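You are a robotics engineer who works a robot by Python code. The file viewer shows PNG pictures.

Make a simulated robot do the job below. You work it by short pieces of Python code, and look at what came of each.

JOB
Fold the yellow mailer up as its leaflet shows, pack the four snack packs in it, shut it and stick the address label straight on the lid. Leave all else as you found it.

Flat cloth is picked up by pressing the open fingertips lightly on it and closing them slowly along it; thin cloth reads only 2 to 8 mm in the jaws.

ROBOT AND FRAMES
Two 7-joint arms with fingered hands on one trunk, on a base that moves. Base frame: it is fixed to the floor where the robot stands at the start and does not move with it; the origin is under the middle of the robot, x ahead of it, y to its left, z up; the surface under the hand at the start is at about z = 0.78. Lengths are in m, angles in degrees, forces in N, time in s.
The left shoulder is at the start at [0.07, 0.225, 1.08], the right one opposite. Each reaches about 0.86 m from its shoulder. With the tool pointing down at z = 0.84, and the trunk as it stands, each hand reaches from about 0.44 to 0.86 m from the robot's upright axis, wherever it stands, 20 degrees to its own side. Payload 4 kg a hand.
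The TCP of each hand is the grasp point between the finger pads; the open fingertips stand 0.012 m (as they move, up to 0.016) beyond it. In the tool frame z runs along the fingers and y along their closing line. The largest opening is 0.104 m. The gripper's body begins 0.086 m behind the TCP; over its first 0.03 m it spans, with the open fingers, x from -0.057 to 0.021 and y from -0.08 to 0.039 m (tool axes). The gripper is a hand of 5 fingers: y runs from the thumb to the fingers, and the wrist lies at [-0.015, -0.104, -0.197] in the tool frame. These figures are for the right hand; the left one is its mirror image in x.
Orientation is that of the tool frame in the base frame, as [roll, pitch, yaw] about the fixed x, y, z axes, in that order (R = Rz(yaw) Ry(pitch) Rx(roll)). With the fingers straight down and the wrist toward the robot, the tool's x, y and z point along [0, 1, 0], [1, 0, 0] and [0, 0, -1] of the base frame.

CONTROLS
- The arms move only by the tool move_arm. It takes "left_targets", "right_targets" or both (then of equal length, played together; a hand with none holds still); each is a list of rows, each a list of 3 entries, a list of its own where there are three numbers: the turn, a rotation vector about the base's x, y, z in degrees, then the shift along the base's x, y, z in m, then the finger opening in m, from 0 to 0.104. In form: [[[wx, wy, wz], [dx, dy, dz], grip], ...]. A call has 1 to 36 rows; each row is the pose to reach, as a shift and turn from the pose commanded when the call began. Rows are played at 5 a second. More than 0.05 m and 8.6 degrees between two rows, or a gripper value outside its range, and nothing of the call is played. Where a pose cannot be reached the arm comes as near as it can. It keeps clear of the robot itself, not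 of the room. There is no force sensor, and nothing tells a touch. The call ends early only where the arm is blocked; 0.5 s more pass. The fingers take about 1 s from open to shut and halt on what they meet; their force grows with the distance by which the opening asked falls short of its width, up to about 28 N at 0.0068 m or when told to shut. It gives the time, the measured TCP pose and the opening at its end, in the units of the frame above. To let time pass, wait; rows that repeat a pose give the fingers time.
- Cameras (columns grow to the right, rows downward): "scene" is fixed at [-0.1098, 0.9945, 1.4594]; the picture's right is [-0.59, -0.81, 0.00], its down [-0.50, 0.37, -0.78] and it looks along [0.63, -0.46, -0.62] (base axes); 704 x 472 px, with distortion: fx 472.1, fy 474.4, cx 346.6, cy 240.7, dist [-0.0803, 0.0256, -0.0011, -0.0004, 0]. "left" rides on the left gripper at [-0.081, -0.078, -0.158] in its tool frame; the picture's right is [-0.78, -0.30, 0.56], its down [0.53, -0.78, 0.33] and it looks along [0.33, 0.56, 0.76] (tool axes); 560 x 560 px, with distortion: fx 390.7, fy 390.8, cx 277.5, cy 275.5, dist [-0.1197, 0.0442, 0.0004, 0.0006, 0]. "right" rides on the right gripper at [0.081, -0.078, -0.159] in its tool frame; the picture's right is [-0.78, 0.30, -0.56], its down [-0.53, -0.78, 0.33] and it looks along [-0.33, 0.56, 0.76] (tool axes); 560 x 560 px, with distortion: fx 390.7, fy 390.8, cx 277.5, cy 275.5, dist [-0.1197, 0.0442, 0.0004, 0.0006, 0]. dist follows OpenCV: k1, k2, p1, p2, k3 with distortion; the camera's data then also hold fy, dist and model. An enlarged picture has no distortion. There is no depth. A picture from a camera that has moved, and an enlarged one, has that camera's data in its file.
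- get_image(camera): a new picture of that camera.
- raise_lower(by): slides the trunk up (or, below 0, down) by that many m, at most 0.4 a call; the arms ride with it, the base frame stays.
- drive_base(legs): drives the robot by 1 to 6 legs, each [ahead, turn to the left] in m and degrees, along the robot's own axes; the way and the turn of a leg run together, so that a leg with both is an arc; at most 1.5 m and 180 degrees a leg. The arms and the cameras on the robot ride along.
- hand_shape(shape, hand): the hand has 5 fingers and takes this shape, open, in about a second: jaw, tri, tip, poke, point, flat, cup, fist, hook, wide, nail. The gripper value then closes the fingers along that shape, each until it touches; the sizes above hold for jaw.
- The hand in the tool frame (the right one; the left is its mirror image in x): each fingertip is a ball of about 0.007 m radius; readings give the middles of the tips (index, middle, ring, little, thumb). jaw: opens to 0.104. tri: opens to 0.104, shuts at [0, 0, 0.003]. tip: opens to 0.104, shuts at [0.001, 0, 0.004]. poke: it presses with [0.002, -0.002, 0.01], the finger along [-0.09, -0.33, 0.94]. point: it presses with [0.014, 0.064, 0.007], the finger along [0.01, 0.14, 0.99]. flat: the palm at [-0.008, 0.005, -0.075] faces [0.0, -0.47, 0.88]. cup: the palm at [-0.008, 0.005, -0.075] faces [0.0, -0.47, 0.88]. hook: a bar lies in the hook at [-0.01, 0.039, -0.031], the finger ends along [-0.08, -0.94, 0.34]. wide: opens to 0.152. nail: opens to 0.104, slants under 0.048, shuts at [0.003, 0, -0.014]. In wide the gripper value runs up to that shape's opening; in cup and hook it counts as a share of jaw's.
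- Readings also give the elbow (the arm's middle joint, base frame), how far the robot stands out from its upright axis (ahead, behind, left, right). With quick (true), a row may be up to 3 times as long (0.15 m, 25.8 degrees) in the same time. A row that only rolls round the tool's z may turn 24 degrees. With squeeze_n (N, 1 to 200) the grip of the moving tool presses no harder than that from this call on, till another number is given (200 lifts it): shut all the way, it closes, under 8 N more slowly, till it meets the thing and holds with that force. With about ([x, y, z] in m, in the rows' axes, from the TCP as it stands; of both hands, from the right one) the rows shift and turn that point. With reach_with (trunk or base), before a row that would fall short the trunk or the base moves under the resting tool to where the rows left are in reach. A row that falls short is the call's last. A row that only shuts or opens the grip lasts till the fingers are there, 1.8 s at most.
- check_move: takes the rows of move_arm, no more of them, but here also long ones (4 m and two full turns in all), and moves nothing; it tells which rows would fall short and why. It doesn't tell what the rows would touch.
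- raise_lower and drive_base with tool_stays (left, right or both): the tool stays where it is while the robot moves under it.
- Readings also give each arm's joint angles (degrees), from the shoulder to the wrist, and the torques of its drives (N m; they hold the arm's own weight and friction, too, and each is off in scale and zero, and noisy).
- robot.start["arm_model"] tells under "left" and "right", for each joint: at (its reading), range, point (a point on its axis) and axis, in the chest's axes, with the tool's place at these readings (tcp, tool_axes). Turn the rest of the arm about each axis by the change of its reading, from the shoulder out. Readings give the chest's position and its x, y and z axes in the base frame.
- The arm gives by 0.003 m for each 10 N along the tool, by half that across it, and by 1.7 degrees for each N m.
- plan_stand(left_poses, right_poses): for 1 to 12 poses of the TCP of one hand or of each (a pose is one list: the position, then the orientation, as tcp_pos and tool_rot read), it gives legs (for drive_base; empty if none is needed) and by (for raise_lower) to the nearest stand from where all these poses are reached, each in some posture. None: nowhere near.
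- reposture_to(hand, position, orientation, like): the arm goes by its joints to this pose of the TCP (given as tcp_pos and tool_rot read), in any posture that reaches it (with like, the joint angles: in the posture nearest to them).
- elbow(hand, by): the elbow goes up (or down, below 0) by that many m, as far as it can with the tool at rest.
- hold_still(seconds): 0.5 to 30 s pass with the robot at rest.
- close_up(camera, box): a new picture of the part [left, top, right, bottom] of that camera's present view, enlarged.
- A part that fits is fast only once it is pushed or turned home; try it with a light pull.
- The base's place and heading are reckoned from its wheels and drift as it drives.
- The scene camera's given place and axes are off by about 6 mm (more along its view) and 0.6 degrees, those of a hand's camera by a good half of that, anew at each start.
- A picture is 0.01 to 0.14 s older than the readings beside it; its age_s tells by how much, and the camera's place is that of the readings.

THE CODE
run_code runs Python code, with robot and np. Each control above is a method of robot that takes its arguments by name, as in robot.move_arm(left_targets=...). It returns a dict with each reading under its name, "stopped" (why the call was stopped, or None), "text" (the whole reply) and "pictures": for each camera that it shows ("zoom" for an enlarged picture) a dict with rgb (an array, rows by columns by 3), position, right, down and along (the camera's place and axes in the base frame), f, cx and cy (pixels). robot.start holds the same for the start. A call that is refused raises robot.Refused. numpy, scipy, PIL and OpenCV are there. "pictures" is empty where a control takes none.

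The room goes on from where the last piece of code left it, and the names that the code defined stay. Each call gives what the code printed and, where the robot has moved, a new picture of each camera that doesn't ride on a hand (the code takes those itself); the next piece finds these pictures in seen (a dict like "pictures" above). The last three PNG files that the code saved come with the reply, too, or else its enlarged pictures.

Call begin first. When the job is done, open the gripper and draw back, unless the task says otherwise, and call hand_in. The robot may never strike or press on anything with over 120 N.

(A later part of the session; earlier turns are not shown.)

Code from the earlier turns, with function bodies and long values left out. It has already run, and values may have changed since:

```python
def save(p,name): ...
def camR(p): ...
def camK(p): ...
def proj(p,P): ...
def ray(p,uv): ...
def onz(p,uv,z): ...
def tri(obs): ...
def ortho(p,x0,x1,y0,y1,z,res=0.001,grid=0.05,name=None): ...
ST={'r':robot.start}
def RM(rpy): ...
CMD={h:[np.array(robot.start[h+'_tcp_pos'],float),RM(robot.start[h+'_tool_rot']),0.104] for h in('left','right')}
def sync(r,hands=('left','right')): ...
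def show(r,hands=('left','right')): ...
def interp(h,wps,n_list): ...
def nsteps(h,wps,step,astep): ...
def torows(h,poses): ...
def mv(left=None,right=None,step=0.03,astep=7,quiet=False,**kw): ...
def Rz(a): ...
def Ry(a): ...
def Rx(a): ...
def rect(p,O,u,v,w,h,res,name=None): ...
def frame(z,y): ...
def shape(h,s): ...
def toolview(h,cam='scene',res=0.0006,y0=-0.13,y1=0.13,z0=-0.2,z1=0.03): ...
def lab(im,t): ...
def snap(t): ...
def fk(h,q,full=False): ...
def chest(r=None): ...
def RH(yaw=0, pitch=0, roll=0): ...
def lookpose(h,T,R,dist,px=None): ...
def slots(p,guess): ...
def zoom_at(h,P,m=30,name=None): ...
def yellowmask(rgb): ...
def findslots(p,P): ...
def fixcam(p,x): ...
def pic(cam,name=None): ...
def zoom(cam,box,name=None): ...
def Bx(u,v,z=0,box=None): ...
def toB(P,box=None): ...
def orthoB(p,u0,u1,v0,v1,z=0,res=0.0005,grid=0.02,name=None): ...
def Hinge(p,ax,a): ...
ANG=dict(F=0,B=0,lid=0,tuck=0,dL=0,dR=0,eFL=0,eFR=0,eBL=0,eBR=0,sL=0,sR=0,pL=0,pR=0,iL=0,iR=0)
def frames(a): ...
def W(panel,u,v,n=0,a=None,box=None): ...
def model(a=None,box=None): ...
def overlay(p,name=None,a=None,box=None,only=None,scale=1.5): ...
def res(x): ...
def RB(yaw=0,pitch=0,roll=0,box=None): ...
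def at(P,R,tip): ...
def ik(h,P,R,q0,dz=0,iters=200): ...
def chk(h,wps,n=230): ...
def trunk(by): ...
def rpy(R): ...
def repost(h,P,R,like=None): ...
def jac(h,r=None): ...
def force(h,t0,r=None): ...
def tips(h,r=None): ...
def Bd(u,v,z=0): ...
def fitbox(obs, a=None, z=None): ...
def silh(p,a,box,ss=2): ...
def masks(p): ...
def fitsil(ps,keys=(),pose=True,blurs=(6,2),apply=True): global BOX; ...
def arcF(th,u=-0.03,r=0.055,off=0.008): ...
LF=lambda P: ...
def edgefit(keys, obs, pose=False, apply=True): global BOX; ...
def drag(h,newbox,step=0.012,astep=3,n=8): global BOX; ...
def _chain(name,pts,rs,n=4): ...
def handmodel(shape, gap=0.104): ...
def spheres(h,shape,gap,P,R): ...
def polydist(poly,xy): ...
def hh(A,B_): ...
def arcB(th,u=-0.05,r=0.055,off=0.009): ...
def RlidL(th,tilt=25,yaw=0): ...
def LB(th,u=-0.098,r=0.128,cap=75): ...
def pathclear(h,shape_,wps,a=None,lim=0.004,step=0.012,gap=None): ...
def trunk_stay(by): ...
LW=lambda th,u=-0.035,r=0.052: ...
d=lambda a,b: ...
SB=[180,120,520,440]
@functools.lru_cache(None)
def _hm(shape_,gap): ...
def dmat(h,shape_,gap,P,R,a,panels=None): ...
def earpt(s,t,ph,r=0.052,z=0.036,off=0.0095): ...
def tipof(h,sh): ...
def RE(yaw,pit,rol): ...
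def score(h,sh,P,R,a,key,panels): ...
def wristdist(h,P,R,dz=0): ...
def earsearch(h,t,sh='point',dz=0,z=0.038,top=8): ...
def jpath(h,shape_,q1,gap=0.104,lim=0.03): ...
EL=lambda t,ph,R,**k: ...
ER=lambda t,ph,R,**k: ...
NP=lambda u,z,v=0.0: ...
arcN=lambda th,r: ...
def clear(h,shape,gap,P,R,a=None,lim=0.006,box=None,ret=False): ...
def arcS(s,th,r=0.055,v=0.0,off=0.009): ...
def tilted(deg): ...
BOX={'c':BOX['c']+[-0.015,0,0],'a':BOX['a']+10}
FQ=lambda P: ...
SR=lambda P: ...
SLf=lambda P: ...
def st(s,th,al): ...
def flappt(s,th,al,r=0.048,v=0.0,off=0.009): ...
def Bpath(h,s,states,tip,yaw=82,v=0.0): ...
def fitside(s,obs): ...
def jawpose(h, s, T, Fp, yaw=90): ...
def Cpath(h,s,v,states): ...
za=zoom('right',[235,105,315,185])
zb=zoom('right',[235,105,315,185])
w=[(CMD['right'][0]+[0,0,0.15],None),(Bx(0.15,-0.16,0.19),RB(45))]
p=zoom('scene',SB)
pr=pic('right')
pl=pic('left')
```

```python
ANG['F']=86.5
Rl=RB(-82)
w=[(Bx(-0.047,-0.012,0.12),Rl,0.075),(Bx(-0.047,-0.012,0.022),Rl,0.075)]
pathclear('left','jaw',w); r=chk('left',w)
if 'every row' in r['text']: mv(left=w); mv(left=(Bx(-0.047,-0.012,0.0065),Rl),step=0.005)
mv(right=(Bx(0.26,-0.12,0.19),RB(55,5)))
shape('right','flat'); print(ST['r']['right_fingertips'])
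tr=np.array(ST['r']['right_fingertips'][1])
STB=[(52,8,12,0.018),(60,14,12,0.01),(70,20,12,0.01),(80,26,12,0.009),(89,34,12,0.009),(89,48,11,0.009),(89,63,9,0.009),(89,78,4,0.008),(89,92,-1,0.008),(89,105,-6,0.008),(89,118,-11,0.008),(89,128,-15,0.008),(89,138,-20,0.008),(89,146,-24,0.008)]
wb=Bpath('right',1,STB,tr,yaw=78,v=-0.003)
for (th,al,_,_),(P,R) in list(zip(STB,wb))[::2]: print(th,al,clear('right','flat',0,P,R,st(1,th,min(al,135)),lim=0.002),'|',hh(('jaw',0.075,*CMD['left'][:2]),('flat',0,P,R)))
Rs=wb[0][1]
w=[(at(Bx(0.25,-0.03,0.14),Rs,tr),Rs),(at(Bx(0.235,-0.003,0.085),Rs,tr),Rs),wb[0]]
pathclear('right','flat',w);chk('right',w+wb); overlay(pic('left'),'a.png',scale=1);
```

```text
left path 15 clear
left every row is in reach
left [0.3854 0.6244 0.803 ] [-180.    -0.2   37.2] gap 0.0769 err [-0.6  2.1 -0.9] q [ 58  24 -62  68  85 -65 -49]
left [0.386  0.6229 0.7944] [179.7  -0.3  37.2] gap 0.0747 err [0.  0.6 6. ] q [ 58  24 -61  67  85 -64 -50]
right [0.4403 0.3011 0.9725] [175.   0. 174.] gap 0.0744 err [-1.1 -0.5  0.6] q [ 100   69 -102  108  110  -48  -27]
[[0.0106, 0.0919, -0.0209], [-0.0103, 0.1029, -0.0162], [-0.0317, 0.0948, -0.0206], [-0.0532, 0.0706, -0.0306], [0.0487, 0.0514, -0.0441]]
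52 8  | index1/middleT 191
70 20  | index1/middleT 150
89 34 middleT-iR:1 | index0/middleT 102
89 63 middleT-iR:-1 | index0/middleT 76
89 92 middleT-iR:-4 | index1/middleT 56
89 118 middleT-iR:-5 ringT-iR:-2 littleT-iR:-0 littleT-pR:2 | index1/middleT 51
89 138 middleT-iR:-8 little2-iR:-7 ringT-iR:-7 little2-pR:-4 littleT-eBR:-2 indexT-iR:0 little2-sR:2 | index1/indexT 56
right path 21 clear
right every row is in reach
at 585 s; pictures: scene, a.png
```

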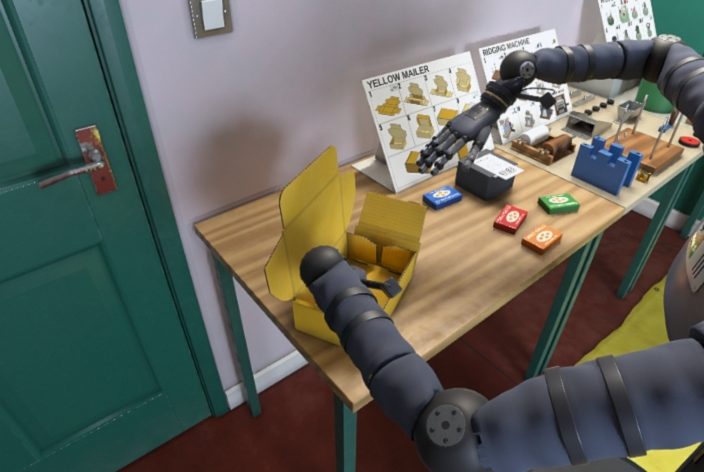

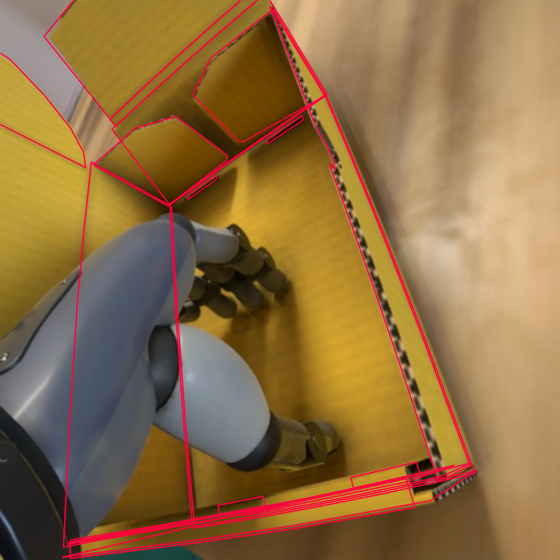

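```python
wb=Bpath('right',1,STB,tr,yaw=84,v=-0.003)
w=[(at(Bx(0.25,-0.03,0.14),wb[0][1],tr),wb[0][1]),(at(Bx(0.235,-0.003,0.085),wb[0][1],tr),wb[0][1]),wb[0]]
pathclear('right','flat',w); r=chk('right',w+wb)
if 'every row' in r['text']:
    mv(right=w,step=0.02); mv(right=wb[1:9],step=0.008)
    zoom('left',[60,0,360,300],'a.png')
    mv(right=wb[9:13],step=0.008)
    zoom('left',[60,0,360,300],'b.png')
    back=Bpath('right',1,[(89,120,-12,0.008),(89,100,-4,0.008),(89,82,2,0.008),(85,68,5,0.01),(75,60,8,0.012),(62,55,10,0.016),(52,50,12,0.028)],tr,yaw=84,v=-0.003)
    mv(right=back,step=0.008); mv(right=(CMD['right'][0]+Bd(0.03,-0.01,0.04),None),quiet=True)
    ANG.update(st(1,66,71)); pl=pic('left');pr=pic('right');p=zoom('scene',SB)
    save(np.hstack([overlay(pl,scale=1,only=['sR','pR','iR','F']),overlay(pr,scale=1,only=['sR','pR','iR','F'])]),'c.png')
```

```text
right path 21 wrist0-leaflet:5@17
right every row is in reach
right [0.5433 0.3137 0.8394] [ 168.2    0.3 -156.8] gap 0.0962 err [-1.2 -1.3 -0.3] q [ 75  43 -90  50 139 -73 -95]
right [0.4789 0.4319 0.853 ] [-179.2    0.3 -156.8] gap 0.0962 err [-0.2  1.1  2.4] q [  85   35 -100   69  125  -57  -67]
right [0.4819 0.4247 0.8492] [-160.2    0.3 -156.9] gap 0.0962 err [-1.1  0.6  2.9] q [  92   26 -111   68  113  -61  -53]
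right [0.5319 0.336  0.8583] [ 167.9    0.2 -156.9] gap 0.0962 err [-0.7 -0.3 -2. ] q [ 76  44 -88  56 137 -70 -90]
at 600 s; pictures: scene, a.png, b.png, c.png
```

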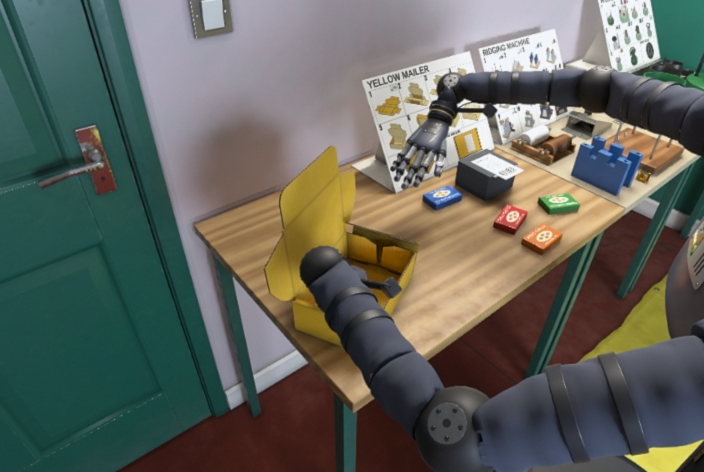

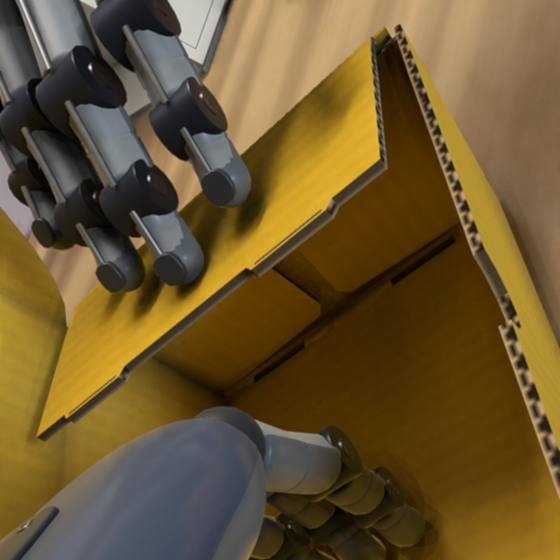

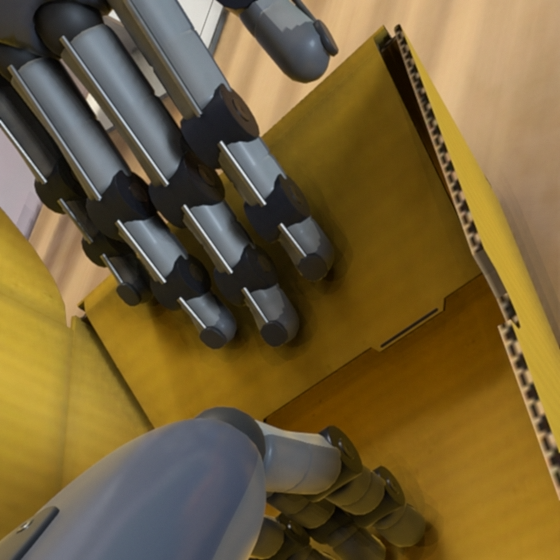

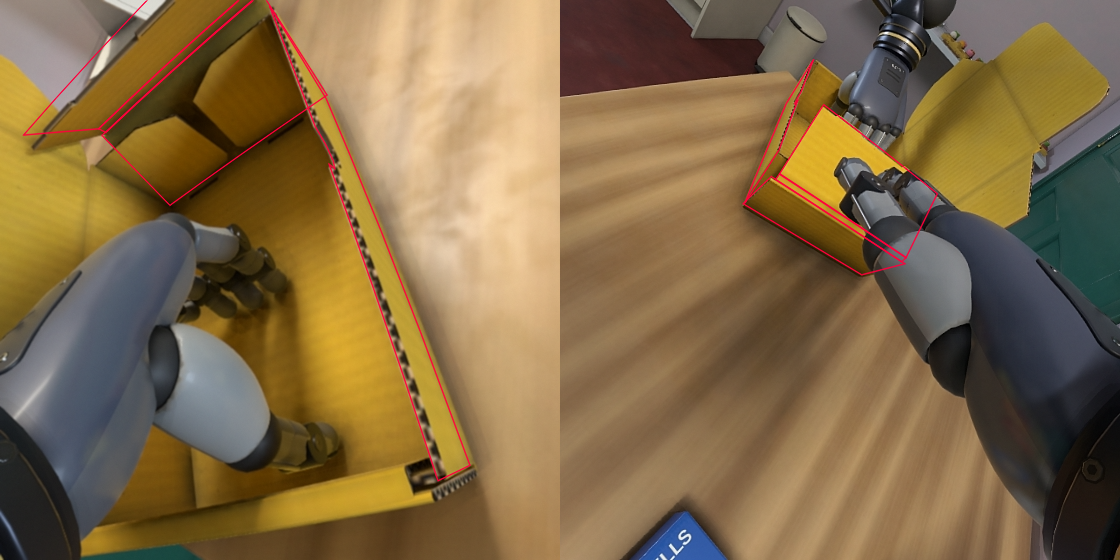

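```python
fitside(1,[(pl,'i',.265,.0685,(32,148)),(pr,'i',.265,-.0685,(823-560,106)),(pr,'s',.1885,-.0752,(770-560,180))])
STC=[(64,0.05,80,0.052,0.03),(76,0.053,78,0.052,0.018),(90,0.055,84,0.052,0.009),(90,0.053,100,0.052,0.009),(90,0.048,120,0.052,0.009),(90,0.04,138,0.052,0.009),(90,0.033,155,0.052,0.009)]
wc=Cpath('right',1,-0.012,STC)
shape('right','jaw')
pre=(wc[0][0]+Bd(0.04,0,0.025),wc[0][1],wc[0][2])
w=[(pre[0]+Bd(0.01,-0.01,0.04),RB(88,35),pre[2]),pre,wc[0]]
pathclear('right','jaw',w); r=chk('right',w+wc)
```

```text
[65.723  77.7056] [ 0.3 -1.6 -3.5  1.1  0.6 -3.7]
64 80 pitch 73 gap 0.073 wrist0-table:-2 thumbT-sR:0 wrist0-blue:4
76 78 pitch 54 gap 0.065 thumbT-sR:0
90 84 pitch 29 gap 0.059 indexT-iR:-1 middleT-iR:-1 thumbT-eFR:-1 thumbT-sR:1 ringT-iR:3
90 100 pitch 18 gap 0.056 indexT-iR:-1 middleT-iR:-1 thumbT-eFR:-1 thumbT-sR:0 ringT-iR:2
90 120 pitch 8 gap 0.050 indexT-iR:-1 middleT-iR:-1 thumbT-eFR:-1 thumbT-sR:0 ringT-iR:2
90 138 pitch 1 gap 0.042 thumbT-eFR:-1 indexT-iR:-1 middleT-iR:-1 thumbT-sR:0 ringT-iR:2 thumb1-pR:3
90 155 pitch -4 gap 0.031 thumbT-eFR:-1 indexT-iR:-1 middleT-iR:-1 thumbT-sR:0 ringT-iR:1 thumb1-pR:3
right path 23 wrist0-blue:-2@20 wrist0-table:-2@22 thumbT-sR:2@22
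right right hand would fall short: row 2, 3, 4, 5 (row 2: the arm is stretched; short by 0.012 m and 11.0 degrees; another posture of the arm reaches the last pose; with reach_with the robot looks for a place from which the rows are in
at 601 s; pictures: scene
```

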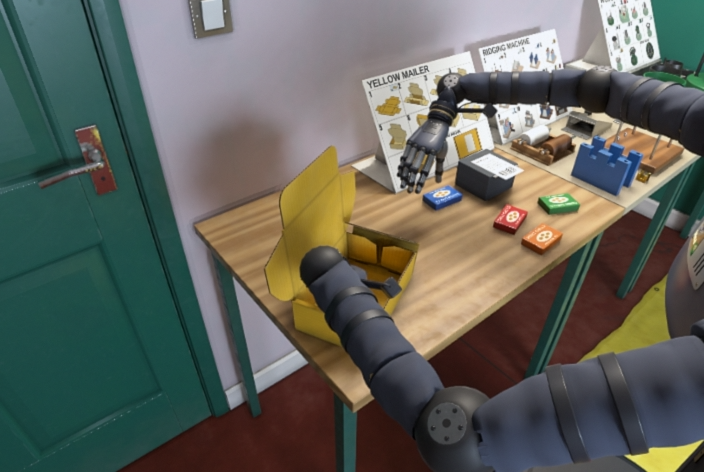

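```python
def thumbpose(s,T,pit,gap,yaw=90):
    R=RB(s*yaw,pit); return (at(Bx(*T),R,[0,-gap/2-0.0075,0.003]),R,gap)
w=[thumbpose(1,(0.20,-0.02,0.11),30,0.1,85),thumbpose(1,(0.185,-0.012,0.06),42,0.1,88),thumbpose(1,(0.158,-0.012,0.046),44,0.1,88)]
w2=[thumbpose(1,(0.14,-0.012,0.052),44,0.095),thumbpose(1,(0.1265,-0.012,0.055),42,0.085)]
pathclear('right','jaw',w); r=chk('right',w+w2+wc[2:])
for x,th in zip(w2,(77,89)): print(clear('right','jaw',x[2],x[0],x[1],st(1,th,78)),hh(('jaw',0.075,*CMD['left'][:2]),('jaw',x[2],x[0],x[1])))
if 'every row' in r['text']:
    mv(right=w,step=0.02,squeeze_n=28); mv(right=w2,step=0.008); mv(right=wc[2:3],step=0.015,astep=7)
    print(toB(tips('right'))); zoom('left',[60,0,360,300],'a.png')
```

```text
right path 20 clear
right every row is in reach
thumbT-sR:3 index0/indexT 70
thumbT-eFR:0 thumbT-sR:1 index0/indexT 59
right [0.4682 0.4781 0.8701] [ 136.1    0.1 -152.9] gap 0.0962 err [ 0.2 -0.2  0.1] q [ 57  26 -58  44 141 -77 -99]
right [0.4519 0.5008 0.8747] [ 138.1   -0.1 -151. ] gap 0.095 err [-1.5 -0.7  2.1] q [ 58  24 -59  46 139 -75 -96]
right [0.4549 0.4995 0.8582] [ 151.6    0.  -150.8] gap 0.0945 err [0.  0.6 0.9] q [ 62  26 -65  51 129 -70 -88]
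[[ 0.0477 -0.0178  0.0958]
 [ 0.0454 -0.0003  0.0977]
 [ 0.0504  0.0149  0.0995]
 [ 0.0581  0.0316  0.1149]
 [ 0.1326 -0.0117  0.0505]]
at 607 s; pictures: scene, a.png
```

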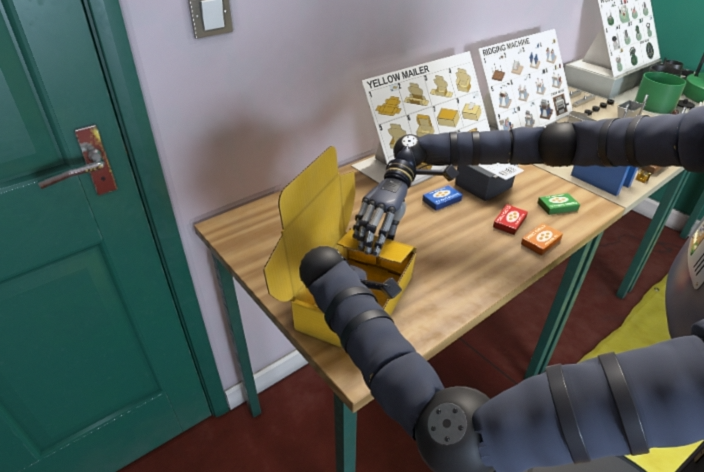

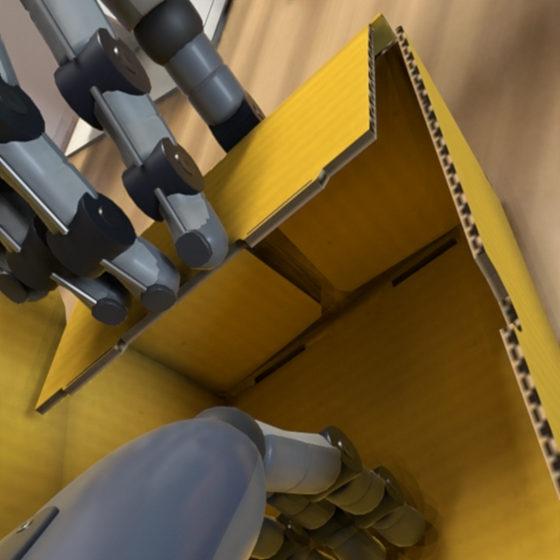

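```python
r=robot.hold_still(seconds=1); ST['r']=r; show(r,['right']); print(toB(tips('right')),r['right_fingertips'],CMD['right'][2])
zoom('left',[60,0,360,300],'a.png');pic('right','b.png');
```

```text
right [0.455  0.4993 0.8582] [ 151.4    0.  -150.9] gap 0.0945 err [0.1 0.4 0.9] q [ 62  26 -65  51 130 -70 -88]
[[ 0.048  -0.0178  0.0959]
 [ 0.0457 -0.0003  0.0979]
 [ 0.0508  0.0149  0.0997]
 [ 0.0585  0.0316  0.1151]
 [ 0.1328 -0.0118  0.0504]] [[0.0061, 0.0498, 0.0048], [-0.0114, 0.0528, 0.0042], [-0.0266, 0.0492, 0.0002], [-0.0433, 0.0498, -0.017], [0.0, -0.0464, 0.0042]] 0.05930245447500192
at 610 s; pictures: scene, a.png, b.png
```

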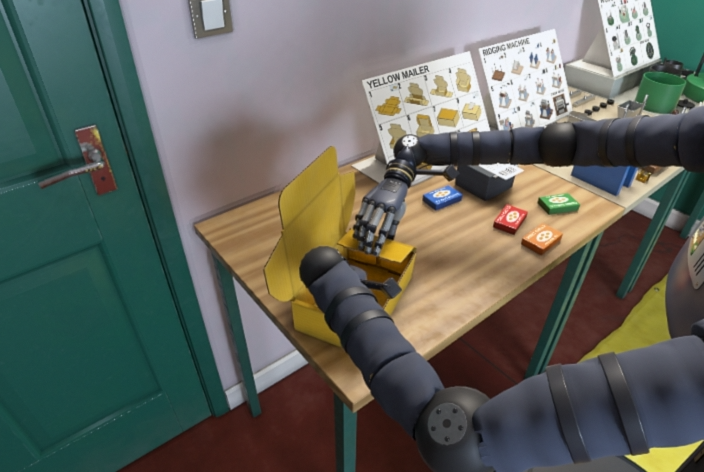

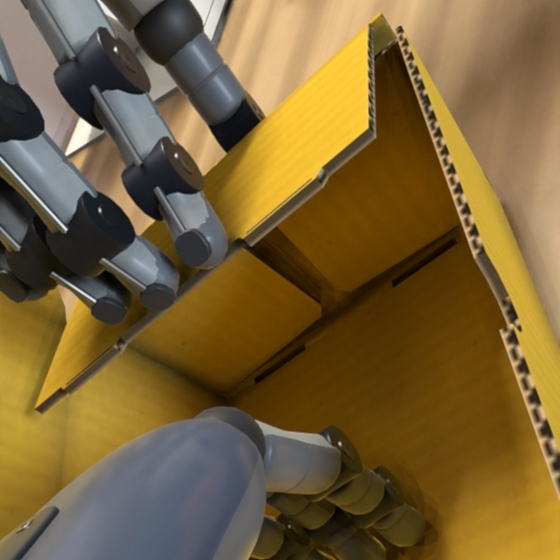

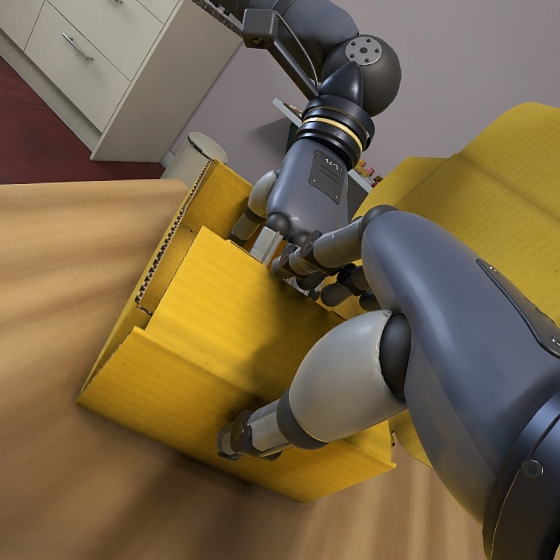

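```python
mv(right=[thumbpose(1,(0.135,-0.012,0.055),42,0.1),thumbpose(1,(0.16,-0.012,0.05),44,0.1,88),thumbpose(1,(0.19,-0.012,0.075),44,0.1,85)],step=0.012)
P,R,g=thumbpose(1,(0.19,-0.012,0.075),46,0.064,85); mv(right=(P,R,0.1),quiet=True); mv(right=(None,None,0.064))
pl=pic('left'); overlay(pl,'a.png',scale=1,only=['sR','pR','iR','F'])
w=[thumbpose(1,(0.158,-0.012,0.05),50,0.064,84),thumbpose(1,(0.14,-0.012,0.054),44,0.064,86),thumbpose(1,(0.1255,-0.012,0.055),30,0.064,90)]
for x,th in zip(w,(66,77,89)): print(clear('right','jaw',x[2],x[0],x[1],st(1,th,78)))
r=chk('right',w+wc[3:])
if 'every row' in r['text']:
    mv(right=w,step=0.008,astep=5); print(toB(tips('right'))); zoom('left',[60,0,360,300],'b.png')
```

```text
right [0.4837 0.4504 0.8982] [ 136.2   -0.1 -155.9] gap 0.0957 err [-1.7 -0.8 -0.8] q [ 57  32 -55  51 141 -75 -94]
right [0.49   0.4395 0.8865] [ 133.9    0.3 -156. ] gap 0.0651 err [-1.2  1.  -0.9] q [ 56  31 -53  46 142 -79 -98]
indexT-iR:0 middleT-iR:1
indexT-iR:1 middleT-iR:1 thumbT-sR:2 ringT-iR:6
indexT-iR:-5 middleT-iR:-5 ringT-iR:-1 thumbT-eFR:-1 thumbT-sR:-0 thumb2-pR:6
right every row is in reach
right [0.4534 0.5011 0.8606] [ 150.2    0.  -151. ] gap 0.0652 err [-0.7  0.8  1.4] q [ 59  25 -58  52 125 -72 -87]
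[[ 0.0558 -0.0179  0.0937]
 [ 0.0556 -0.0013  0.0941]
 [ 0.057   0.0149  0.0986]
 [ 0.0618  0.0308  0.1092]
 [ 0.1247 -0.0129  0.0553]]
at 619 s; pictures: scene, a.png, b.png
```

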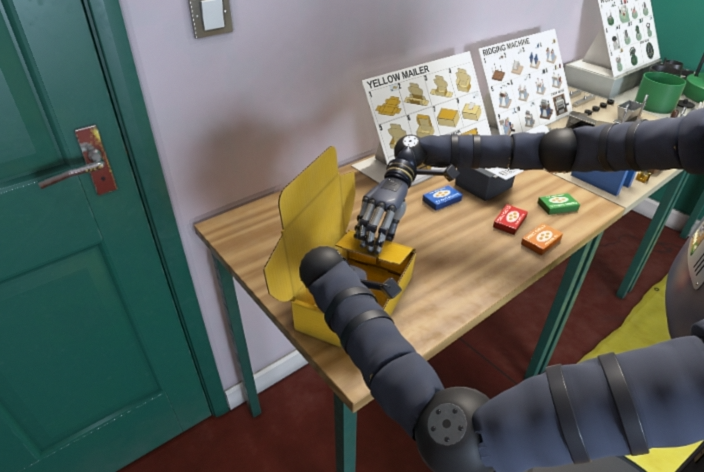

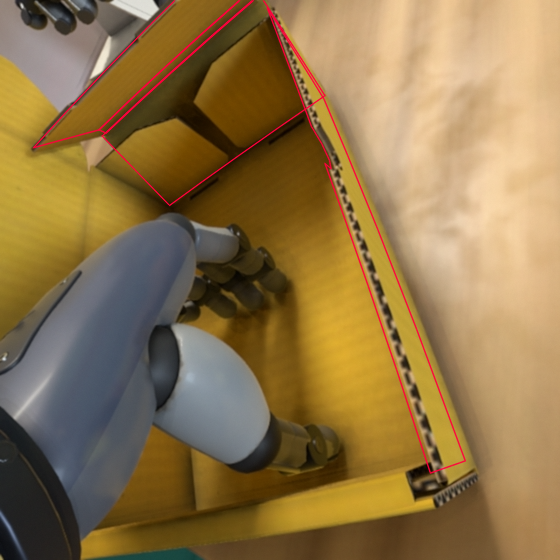

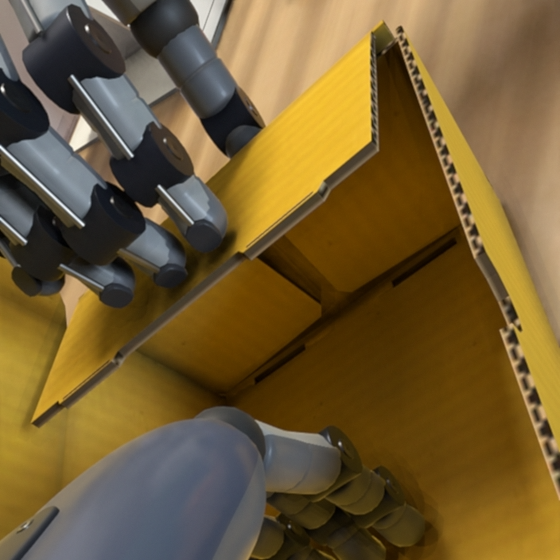

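```python
BOX={'c':Bx(-0.002,0,0),'a':BOX['a']}
wc=Cpath('right',1,-0.012,STC[3:])
mv(right=wc,step=0.012,astep=8); print(toB(tips('right')))
zoom('left',[60,0,360,300],'a.png');zoom('right',[80,180,380,480],'b.png');
```

```text
90 100 pitch 18 gap 0.056 indexT-iR:-1 middleT-iR:-1 thumbT-eFR:-1 thumbT-sR:0 ringT-iR:2
90 120 pitch 8 gap 0.050 indexT-iR:-1 middleT-iR:-1 thumbT-eFR:-1 thumbT-sR:0 ringT-iR:2
90 138 pitch 1 gap 0.042 thumbT-eFR:-1 indexT-iR:-1 middleT-iR:-1 thumbT-sR:0 ringT-iR:2 thumb1-pR:3
90 155 pitch -4 gap 0.031 thumbT-eFR:-1 indexT-iR:-1 middleT-iR:-1 thumbT-sR:0 ringT-iR:1 thumb1-pR:3
right [0.4554 0.4949 0.8175] [-176.3   -0.1 -150.9] gap 0.0346 err [-2.5  1.3  1.1] q [ 69  21 -76  58 100 -69 -65]
[[ 0.0745 -0.0192  0.03  ]
 [ 0.0723 -0.0026  0.0298]
 [ 0.0753  0.0129  0.0339]
 [ 0.0725  0.0288  0.0457]
 [ 0.1181 -0.0135  0.035 ]]
at 621 s; pictures: scene, a.png, b.png
```

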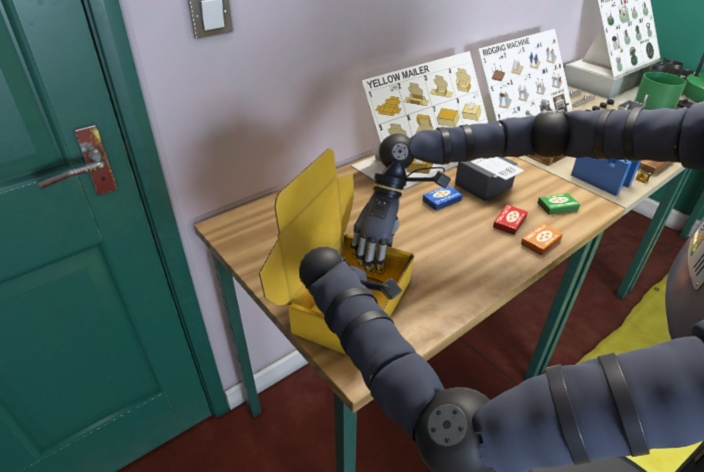

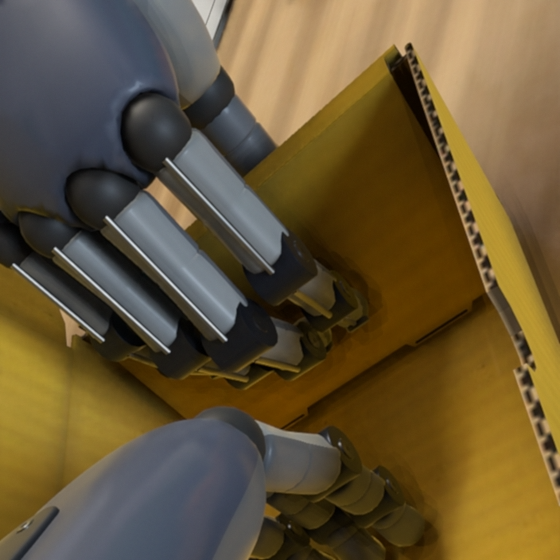

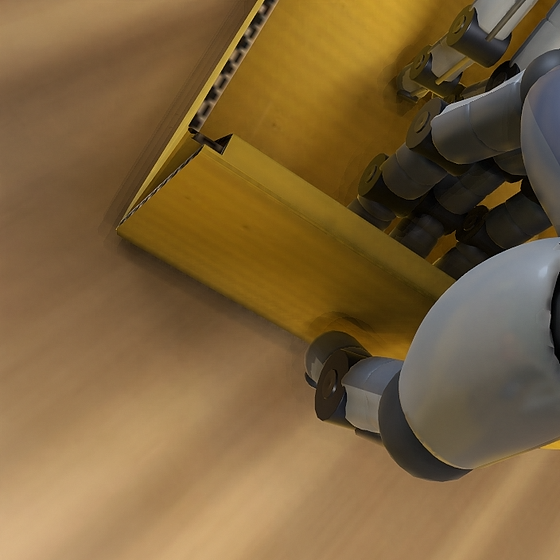

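```python
L=toB(CMD['right'][0]);print(L)
mv(right=(Bx(0.1035,L[1],L[2]-0.002),RB(90,-2),0.0),step=0.003)
print(toB(tips('right'))[[0,1,4]].ravel())
for dz in(0.003,0.003,0.003):
    if ST['r']['right_finger_gap']<0.0125: break
    r=mv(right=(CMD['right'][0]+[0,0,dz],None,0.0),step=0.002); print(toB(tips('right'))[[0,1,4]].ravel())
zoom('left',[120,60,360,300],'a.png');
```

```text
[ 0.1024 -0.012   0.0345]
right [0.4561 0.4946 0.8168] [-177.9    0.1 -150.5] gap 0.0261 err [-2.3  1.9  2.4] q [ 68  21 -75  57 101 -69 -67]
[ 0.075  -0.0189  0.03    0.0743 -0.002   0.0304  0.1144 -0.0132  0.0319]
right [0.4573 0.4922 0.8154] [-177.9   -0.2 -150.7] gap 0.0231 err [-1.1 -0.5 -2. ] q [ 68  22 -74  57 101 -69 -67]
[ 0.0796 -0.0192  0.0295  0.0803 -0.0022  0.0296  0.1126 -0.0132  0.0317]
right [0.4583 0.4909 0.8182] [-177.6   -0.1 -150.9] gap 0.0181 err [-0.1 -1.8 -2.2] q [ 68  22 -74  57 101 -69 -66]
[ 0.0866 -0.0189  0.0327  0.0879 -0.0018  0.0324  0.1102 -0.0123  0.0357]
right [0.4572 0.4901 0.82  ] [-177.5   -0.3 -150.8] gap 0.0148 err [-1.2 -2.6 -3.4] q [ 69  22 -74  58 101 -69 -66]
[ 0.0891 -0.0203  0.034   0.0885 -0.0044  0.0358  0.1076 -0.0151  0.038 ]
at 625 s; pictures: scene, a.png
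```

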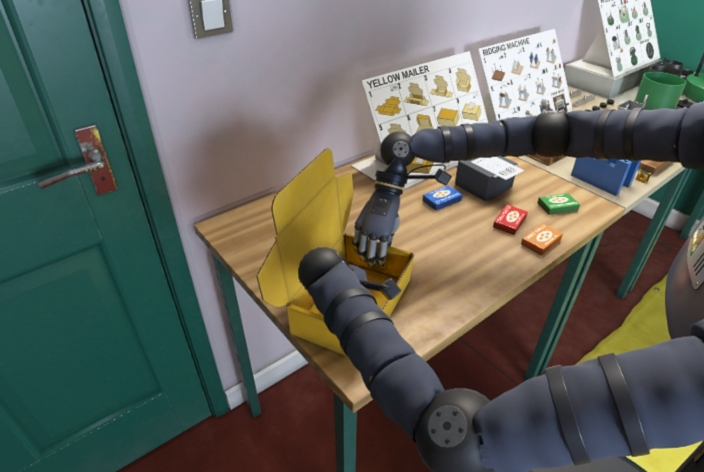

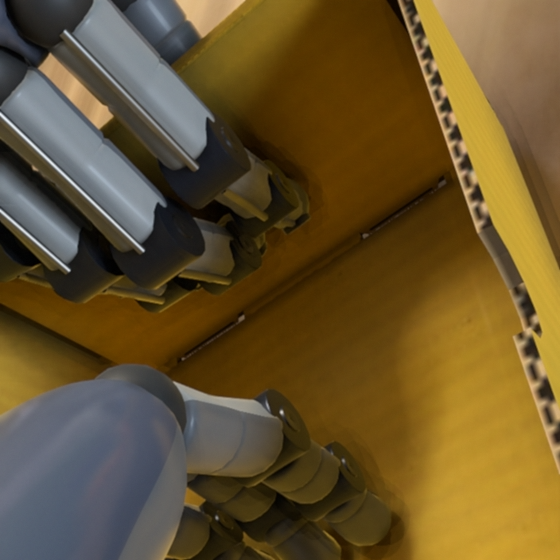

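```python
mv(right=(CMD['right'][0]+[0,0,-0.004]+Bd(-0.002,0,0),None,0.0),step=0.002)
mv(right=(CMD['right'][0]+[0,0,-0.005],None,0.0),step=0.002)
za=zoom('left',[180,120,330,230])
mv(right=(None,None,0.04)); robot.hold_still(seconds=1)
mv(right=(CMD['right'][0]+[0,0,0.07],None),step=0.015)
zb=zoom('left',[180,120,330,230]); save(np.hstack([za['rgb'],zb['rgb']]),'a.png'); pic('left','b.png');
```

```text
right [0.4584 0.491  0.8182] [-177.5   -0.2 -150.9] gap 0.0127 err [ 1.  -3.4 -1.2] q [ 68  22 -74  57 101 -69 -66]
right [0.4574 0.4913 0.8155] [-177.7    0.  -150.8] gap 0.0127 err [-0.  -3.1  1.1] q [ 69  22 -77  57 103 -68 -67]
right [0.4559 0.4945 0.8146] [-177.7   -0.2 -150.8] gap 0.0402 err [-1.5  0.1  0.2] q [ 69  22 -77  57 103 -68 -67]
right [0.4556 0.4938 0.8841] [-177.9    0.  -150.9] gap 0.0402 err [-1.8 -0.6 -0.3] q [ 74  24 -74  62 103 -73 -60]
at 631 s; pictures: scene, a.png, b.png
```

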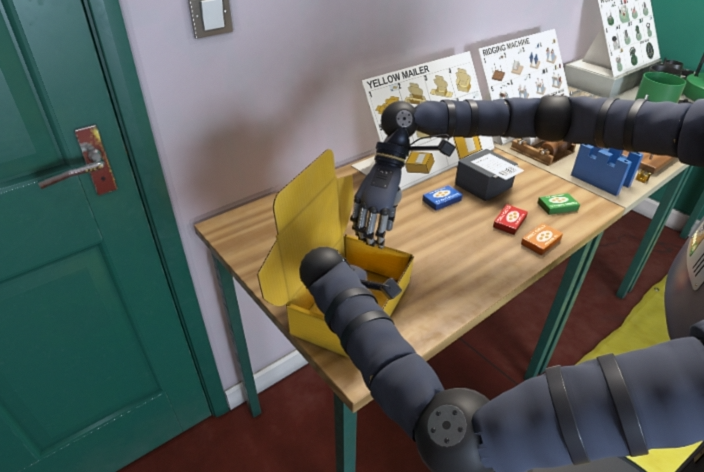

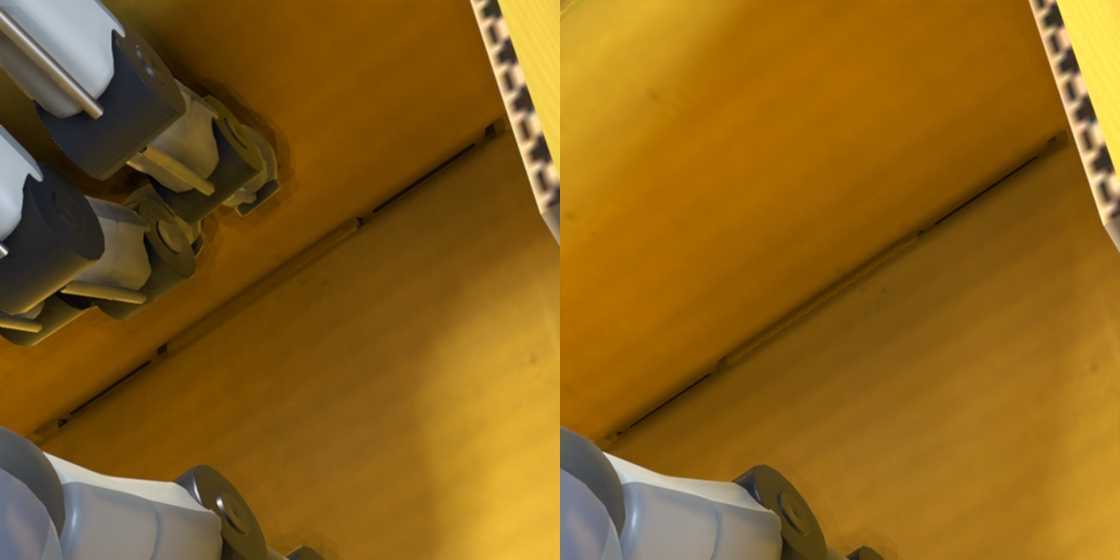

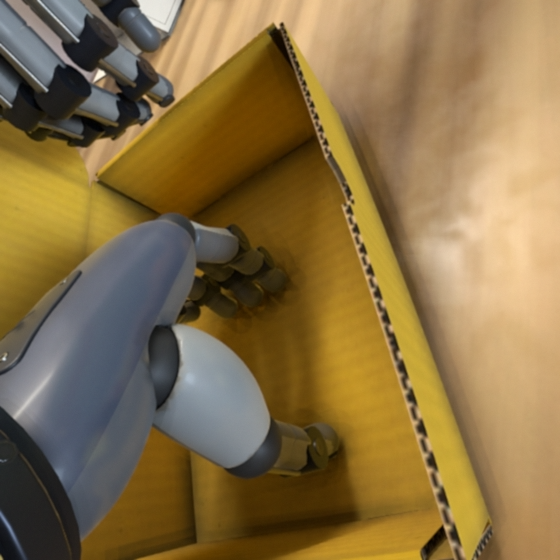

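```python
ANG.update(sR=89,pR=91,iR=90,eFR=90,eBR=90,F=87)
mv(right=[(CMD['right'][0]+[0,0,0.03],None),(Bx(0.22,-0.12,0.16),RB(50,10))])
mv(left=(CMD['left'][0]+[0,0,0.10],None),step=0.02)
BOX={'c':Bx(-0.012,0,0),'a':BOX['a']}
p=zoom('scene',SB);pr=pic('right');pl=pic('left'); fitsil([p,pr,pl],['B','lid'],blurs=(8,4,2)); overlay(pr,'a.png');overlay(pl,'b.png',scale=1)
def Rside(s,psi,down=0):
    t=np.radians(psi);k=np.radians(down); z=Bd(-s*np.cos(t),np.sin(t),0)*np.cos(k)+np.array([0,0,-np.sin(k)]); return frame(z,Bd(s*np.sin(t),np.cos(t),0))
def dustpose(h,s,ph,lam,psi,b=0.05,off=0.009,down=15,vv=0.232):
    n='L' if s<0 else 'R'; a=dict(ANG,lid=lam,**{'d'+n:ph}); R=Rside(s,psi,down)
    return (at(W('d'+n,s*(0.1045+b),vv,-off,a=a),R,[-s*0.003,0.058,0.004]),R,0.104),a
STD=[(0,-2,0),(10,7,4),(25,15,12),(45,13,24),(65,7,37),(90,0,52),(110,-3,63),(130,-6,72),(140,-7,76)]
Lh=(Bx(-0.035,-0.002,0.012),RB(-88))
q=np.array(ST['r']['right_joint angles'])
for ph,lam,psi in STD:
    (P,R,g),a=dustpose('right',1,ph,lam,psi); q,e=ik('right',P,R,q); print(ph,np.round(q),round(e,1),clear('right','jaw',g,P,R,a,lim=0.004),'|',hh(('jaw',0.104,*Lh),('jaw',g,P,R)),'|',clear('left','jaw',0.104,*Lh,a,lim=0.0))
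```

```text
right [0.4192 0.3379 0.9444] [170.    0.2 169. ] gap 0.0402 err [-1.7 -0.4  2.5] q [ 67  68 -71 114  89 -45 -10]
left [0.3869 0.6239 0.8888] [180.   -0.2  37.2] gap 0.0733 err [0.9 1.6 0.4] q [ 64  26 -59  74  86 -72 -42]
box [0.4146 0.6043 0.7819] 28.82 {'B': np.float64(91.8), 'lid': np.float64(-5.5)} res 2628.2
0 [ 47.  41. -52.  78. 127. -31.  10.] 0.0 indexT-dR:1 middleT-dR:1 ringT-dR:1 | little1/middleT 145 | 
10 [ 45.  47. -56.  88. 124. -20.  16.] 0.0 ringT-dR:-1 middleT-dR:0 indexT-dR:2 | little1/middleT 141 | wrist0-dL:-1
25 [ 30.  44. -40. 100.  74. -19.  58.] 0.0 ringT-dR:-3 middleT-dR:-1 indexT-dR:3 | little1/middleT 136 | wrist0-dL:-18 wrist1-lid:-10 wrist0-tuck:-4 palm1-lid:-1
45 [ 13.  24. -20. 109.  35. -34.  76.] 0.0 middleT-dR:0 ringT-dR:0 indexT-dR:2 | index0/thumbT 120 | wrist0-dL:-14 wrist1-lid:-6 wrist0-tuck:-1
65 [  7.   4. -15. 114.   6. -41.  81.] 0.0 indexT-dR:0 middleT-dR:1 | index0/thumbT 92 | wrist0-dL:-1
90 [  3. -18. -14. 111. -26. -39.  87.] 0.0 indexT-dR:-1 middleT-dR:2 | palm1/thumbT 59 | 
110 [  7. -21. -22. 103. -55. -46. 114.] 0.0 indexT-dR:-1 middleT-dR:2 | palm1/thumbT 35 | 
130 [ 15. -21. -29.  91. -68. -58. 132.] 0.0 indexT-dR:-1 middleT-dR:2 | palm0/thumbT 21 | 
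140 [ 20. -21. -32.  85. -70. -65. 139.] 0.0 indexT-dR:-1 middleT-dR:2 | wristT/thumbT 13 |
at 634 s; pictures: scene, a.png, b.png
```

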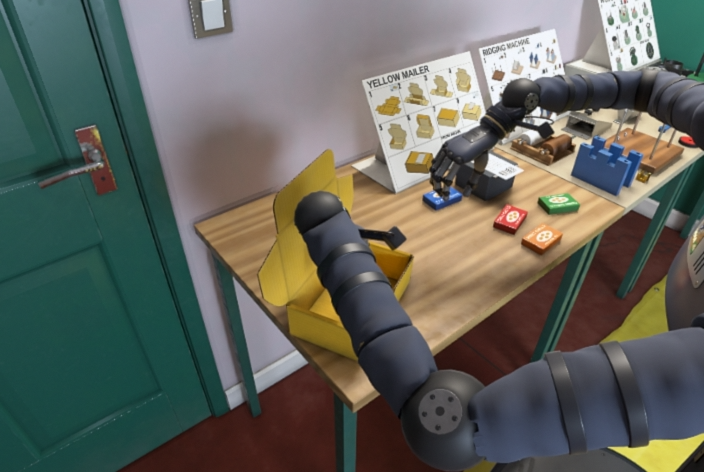

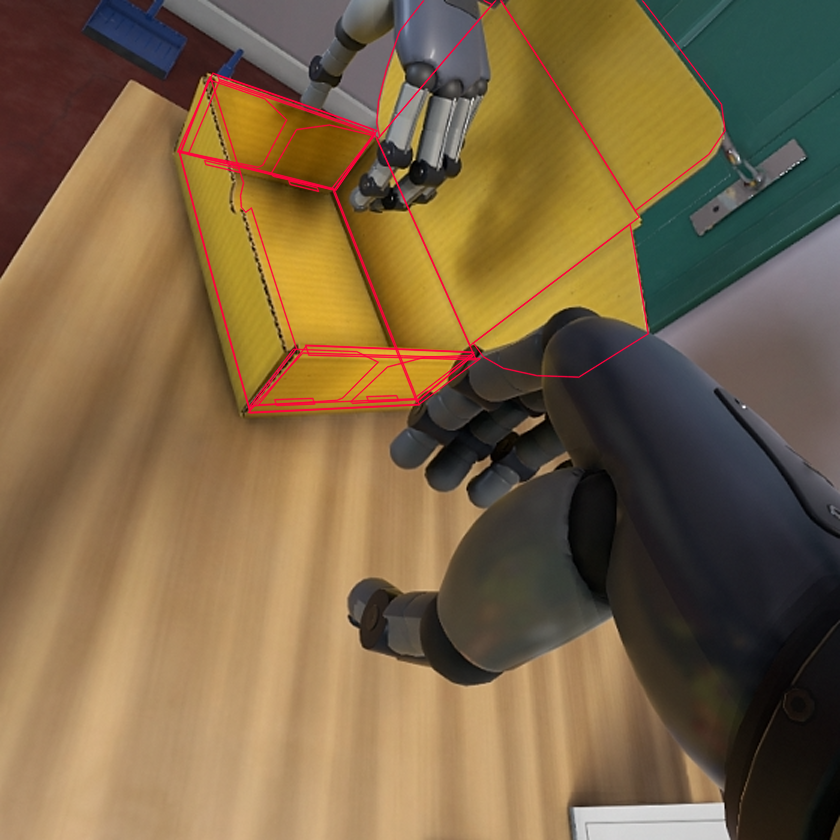

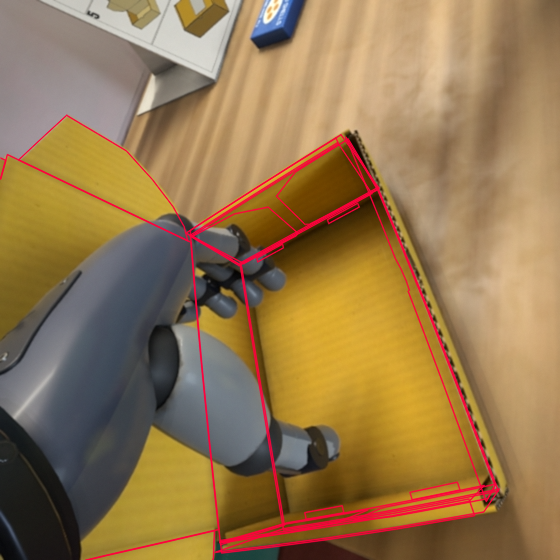

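```python
ANG.update(B=89,lid=-3); fitsil([p,pr,pl],['lid'],blurs=(4,2))
Lh=(Bx(-0.035,-0.006,0.0055),RB(-86),0.104)
w=[(Bx(-0.035,-0.006,0.1),Lh[1],0.1),(Bx(-0.035,-0.006,0.022),Lh[1],0.1)]
pathclear('left','jaw',w); r=chk('left',w)
if 'every row' in r['text']: mv(left=w); mv(left=(Lh[0],Lh[1],0.1),step=0.005)
STD=[(0,-3,0),(10,5,4),(25,11,12),(45,10,24),(65,6,37),(90,0,50),(110,-3,60),(128,-6,68)]
wd=[dustpose('right',1,*x,down=20)[0] for x in STD]
P,R,g=wd[0]
w=[(Bx(0.26,-0.02,0.16),R,0.104),(P+Bd(0.07,0.015,0),R,0.104),(P+Bd(0,0.015,0),R,0.104)]
pathclear('right','jaw',w); chk('right',w+wd); overlay(pic('left'),'a.png',scale=1);
```

```text
box [0.4138 0.6038 0.7819] 28.67 {'lid': np.float64(-1.7)} res 2662.0
left path 9 clear
left every row is in reach
left [0.3911 0.6317 0.8032] [-180.     0.    32.7] gap 0.0959 err [-0.7  0.1 -0.7] q [ 60  22 -61  62  88 -68 -57]
left [0.3923 0.6323 0.7933] [179.2  -0.4  32.5] gap 0.0989 err [0.5 0.7 5.9] q [ 58  22 -60  60  88 -67 -59]
right path 30 clear
right every row is in reach
at 637 s; pictures: scene, a.png
```

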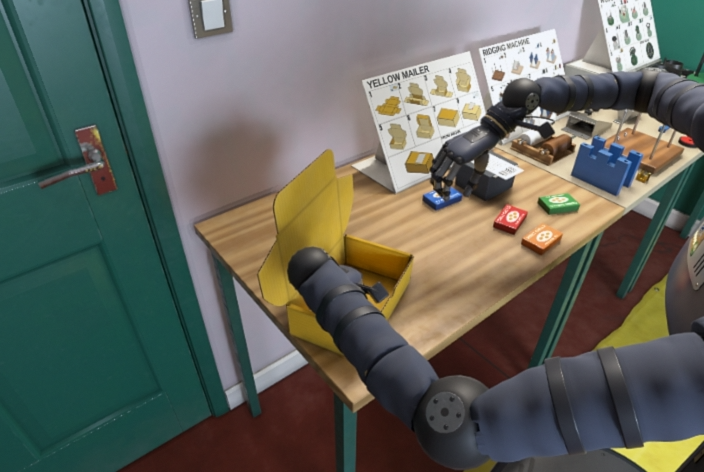

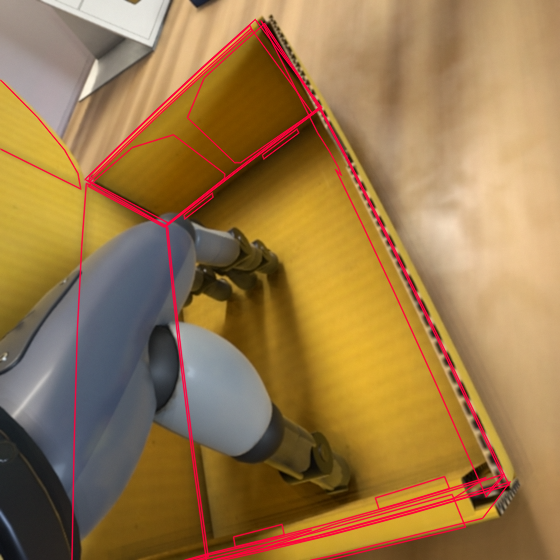

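```python
BOX={'c':Bx(0,-0.002,0),'a':BOX['a']}
wd=[dustpose('right',1,*x,down=20)[0] for x in STD]
mv(right=w); pic('right','c.png')
mv(right=wd[:5],step=0.008,astep=5)
ANG.update(dR=62,lid=6); overlay(pic('right'),'a.png',scale=1); overlay(zoom('scene',[250,130,480,330]),'b.png',scale=1); print(toB(tips('right'))[:3],ST['r']['right_elbow'])
```

```text
right [0.5301 0.4881 0.9433] [179.3 -69.9 119.5] gap 0.1004 err [-0.3 -0.2  1.3] q [ 58  41 -65  73 132 -29   8]
right [0.4413 0.5032 0.9385] [-179.6  -69.9   80.7] gap 0.1015 err [-0.2 -1.3 -0.3] q [ 16  18 -28 114  -1 -48 103]
[[0.1268 0.0221 0.1598]
 [0.1375 0.0241 0.1451]
 [0.1459 0.0193 0.1302]] [0.1761, 0.0828, 0.8633]
at 646 s; pictures: scene, c.png, a.png, b.png
```

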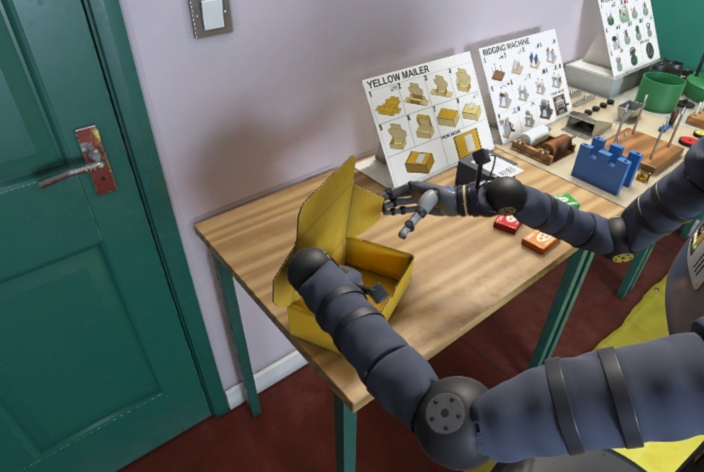

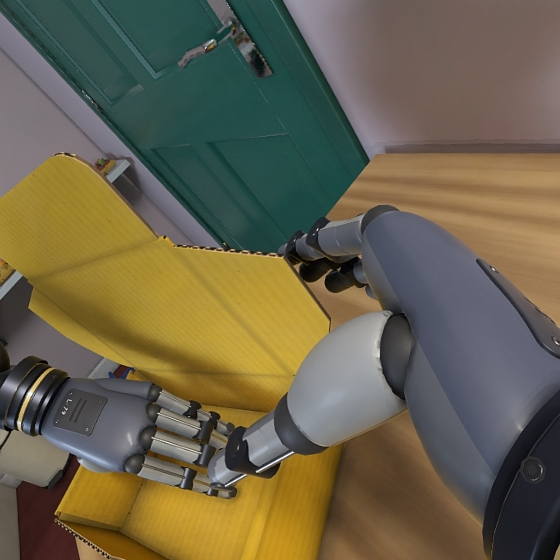

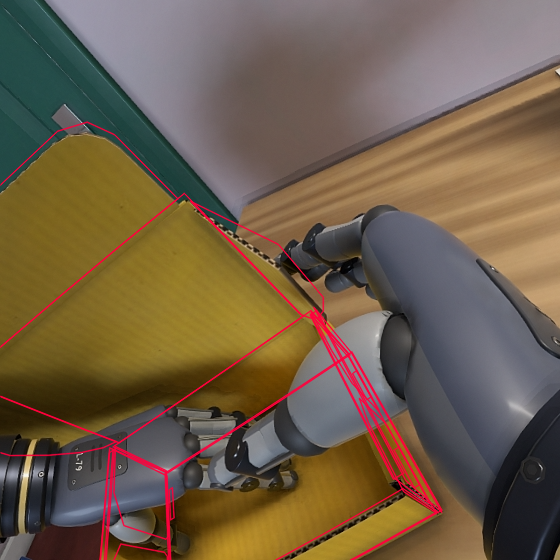

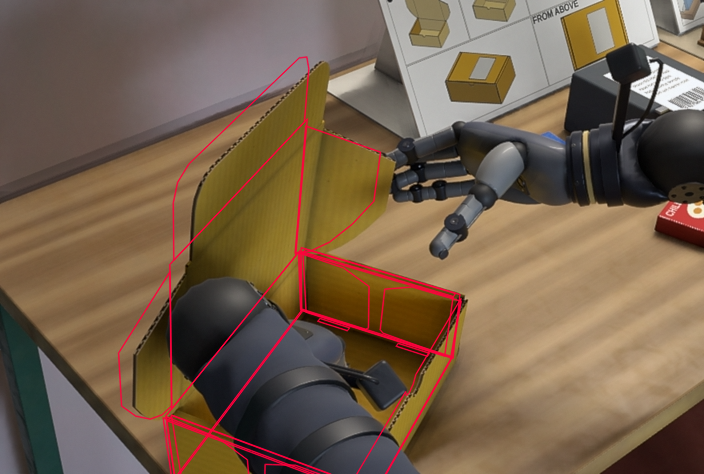

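```python
r=robot.elbow(hand='right',by=0.15); ST['r']=r; show(r,['right']); print(r['right_elbow'])
for x in wd[5:]:
    r=mv(right=x,step=0.008,astep=5); print(r['right_elbow'])
    if r['right_elbow'][2]<0.89:
        r=robot.elbow(hand='right',by=0.1); ST['r']=r; print('raised',r['right_elbow'])
ANG.update(dR=125,lid=-6); overlay(pic('right'),'a.png',scale=1); overlay(zoom('scene',[250,130,480,330]),'b.png',scale=1); print(toB(tips('right'))[:3])
```

```text
right [0.441  0.5036 0.9388] [-179.2  -70.1   80.6] gap 0.1009 err [-0.5 -0.9 -0. ] q [ 53  43 -77 114 -11 -53 158]
[0.3159, 0.0225, 1.0109]
right [0.4349 0.5336 0.9443] [179.9 -69.9  69. ] gap 0.102 err [-0.1 -2.   0.7] q [ 46  29 -70 111 -17 -72 152]
[0.2989, 0.0867, 0.9583]
right [0.4349 0.5617 0.9472] [-179.9  -70.4   58.5] gap 0.1039 err [ 0.  -0.9  1.2] q [ 46  18 -69 104 -23 -84 153]
[0.2834, 0.1526, 0.9432]
right [0.4406 0.5855 0.9478] [-179.7  -69.9   49.9] gap 0.1017 err [-0.2 -1.8  0.2] q [ 48   8 -69  95 -26 -92 155]
[0.2725, 0.2046, 0.9437]
[[0.0826 0.0428 0.1704]
 [0.0831 0.0387 0.1548]
 [0.0883 0.0295 0.1395]]
at 652 s; pictures: scene, a.png, b.png
```

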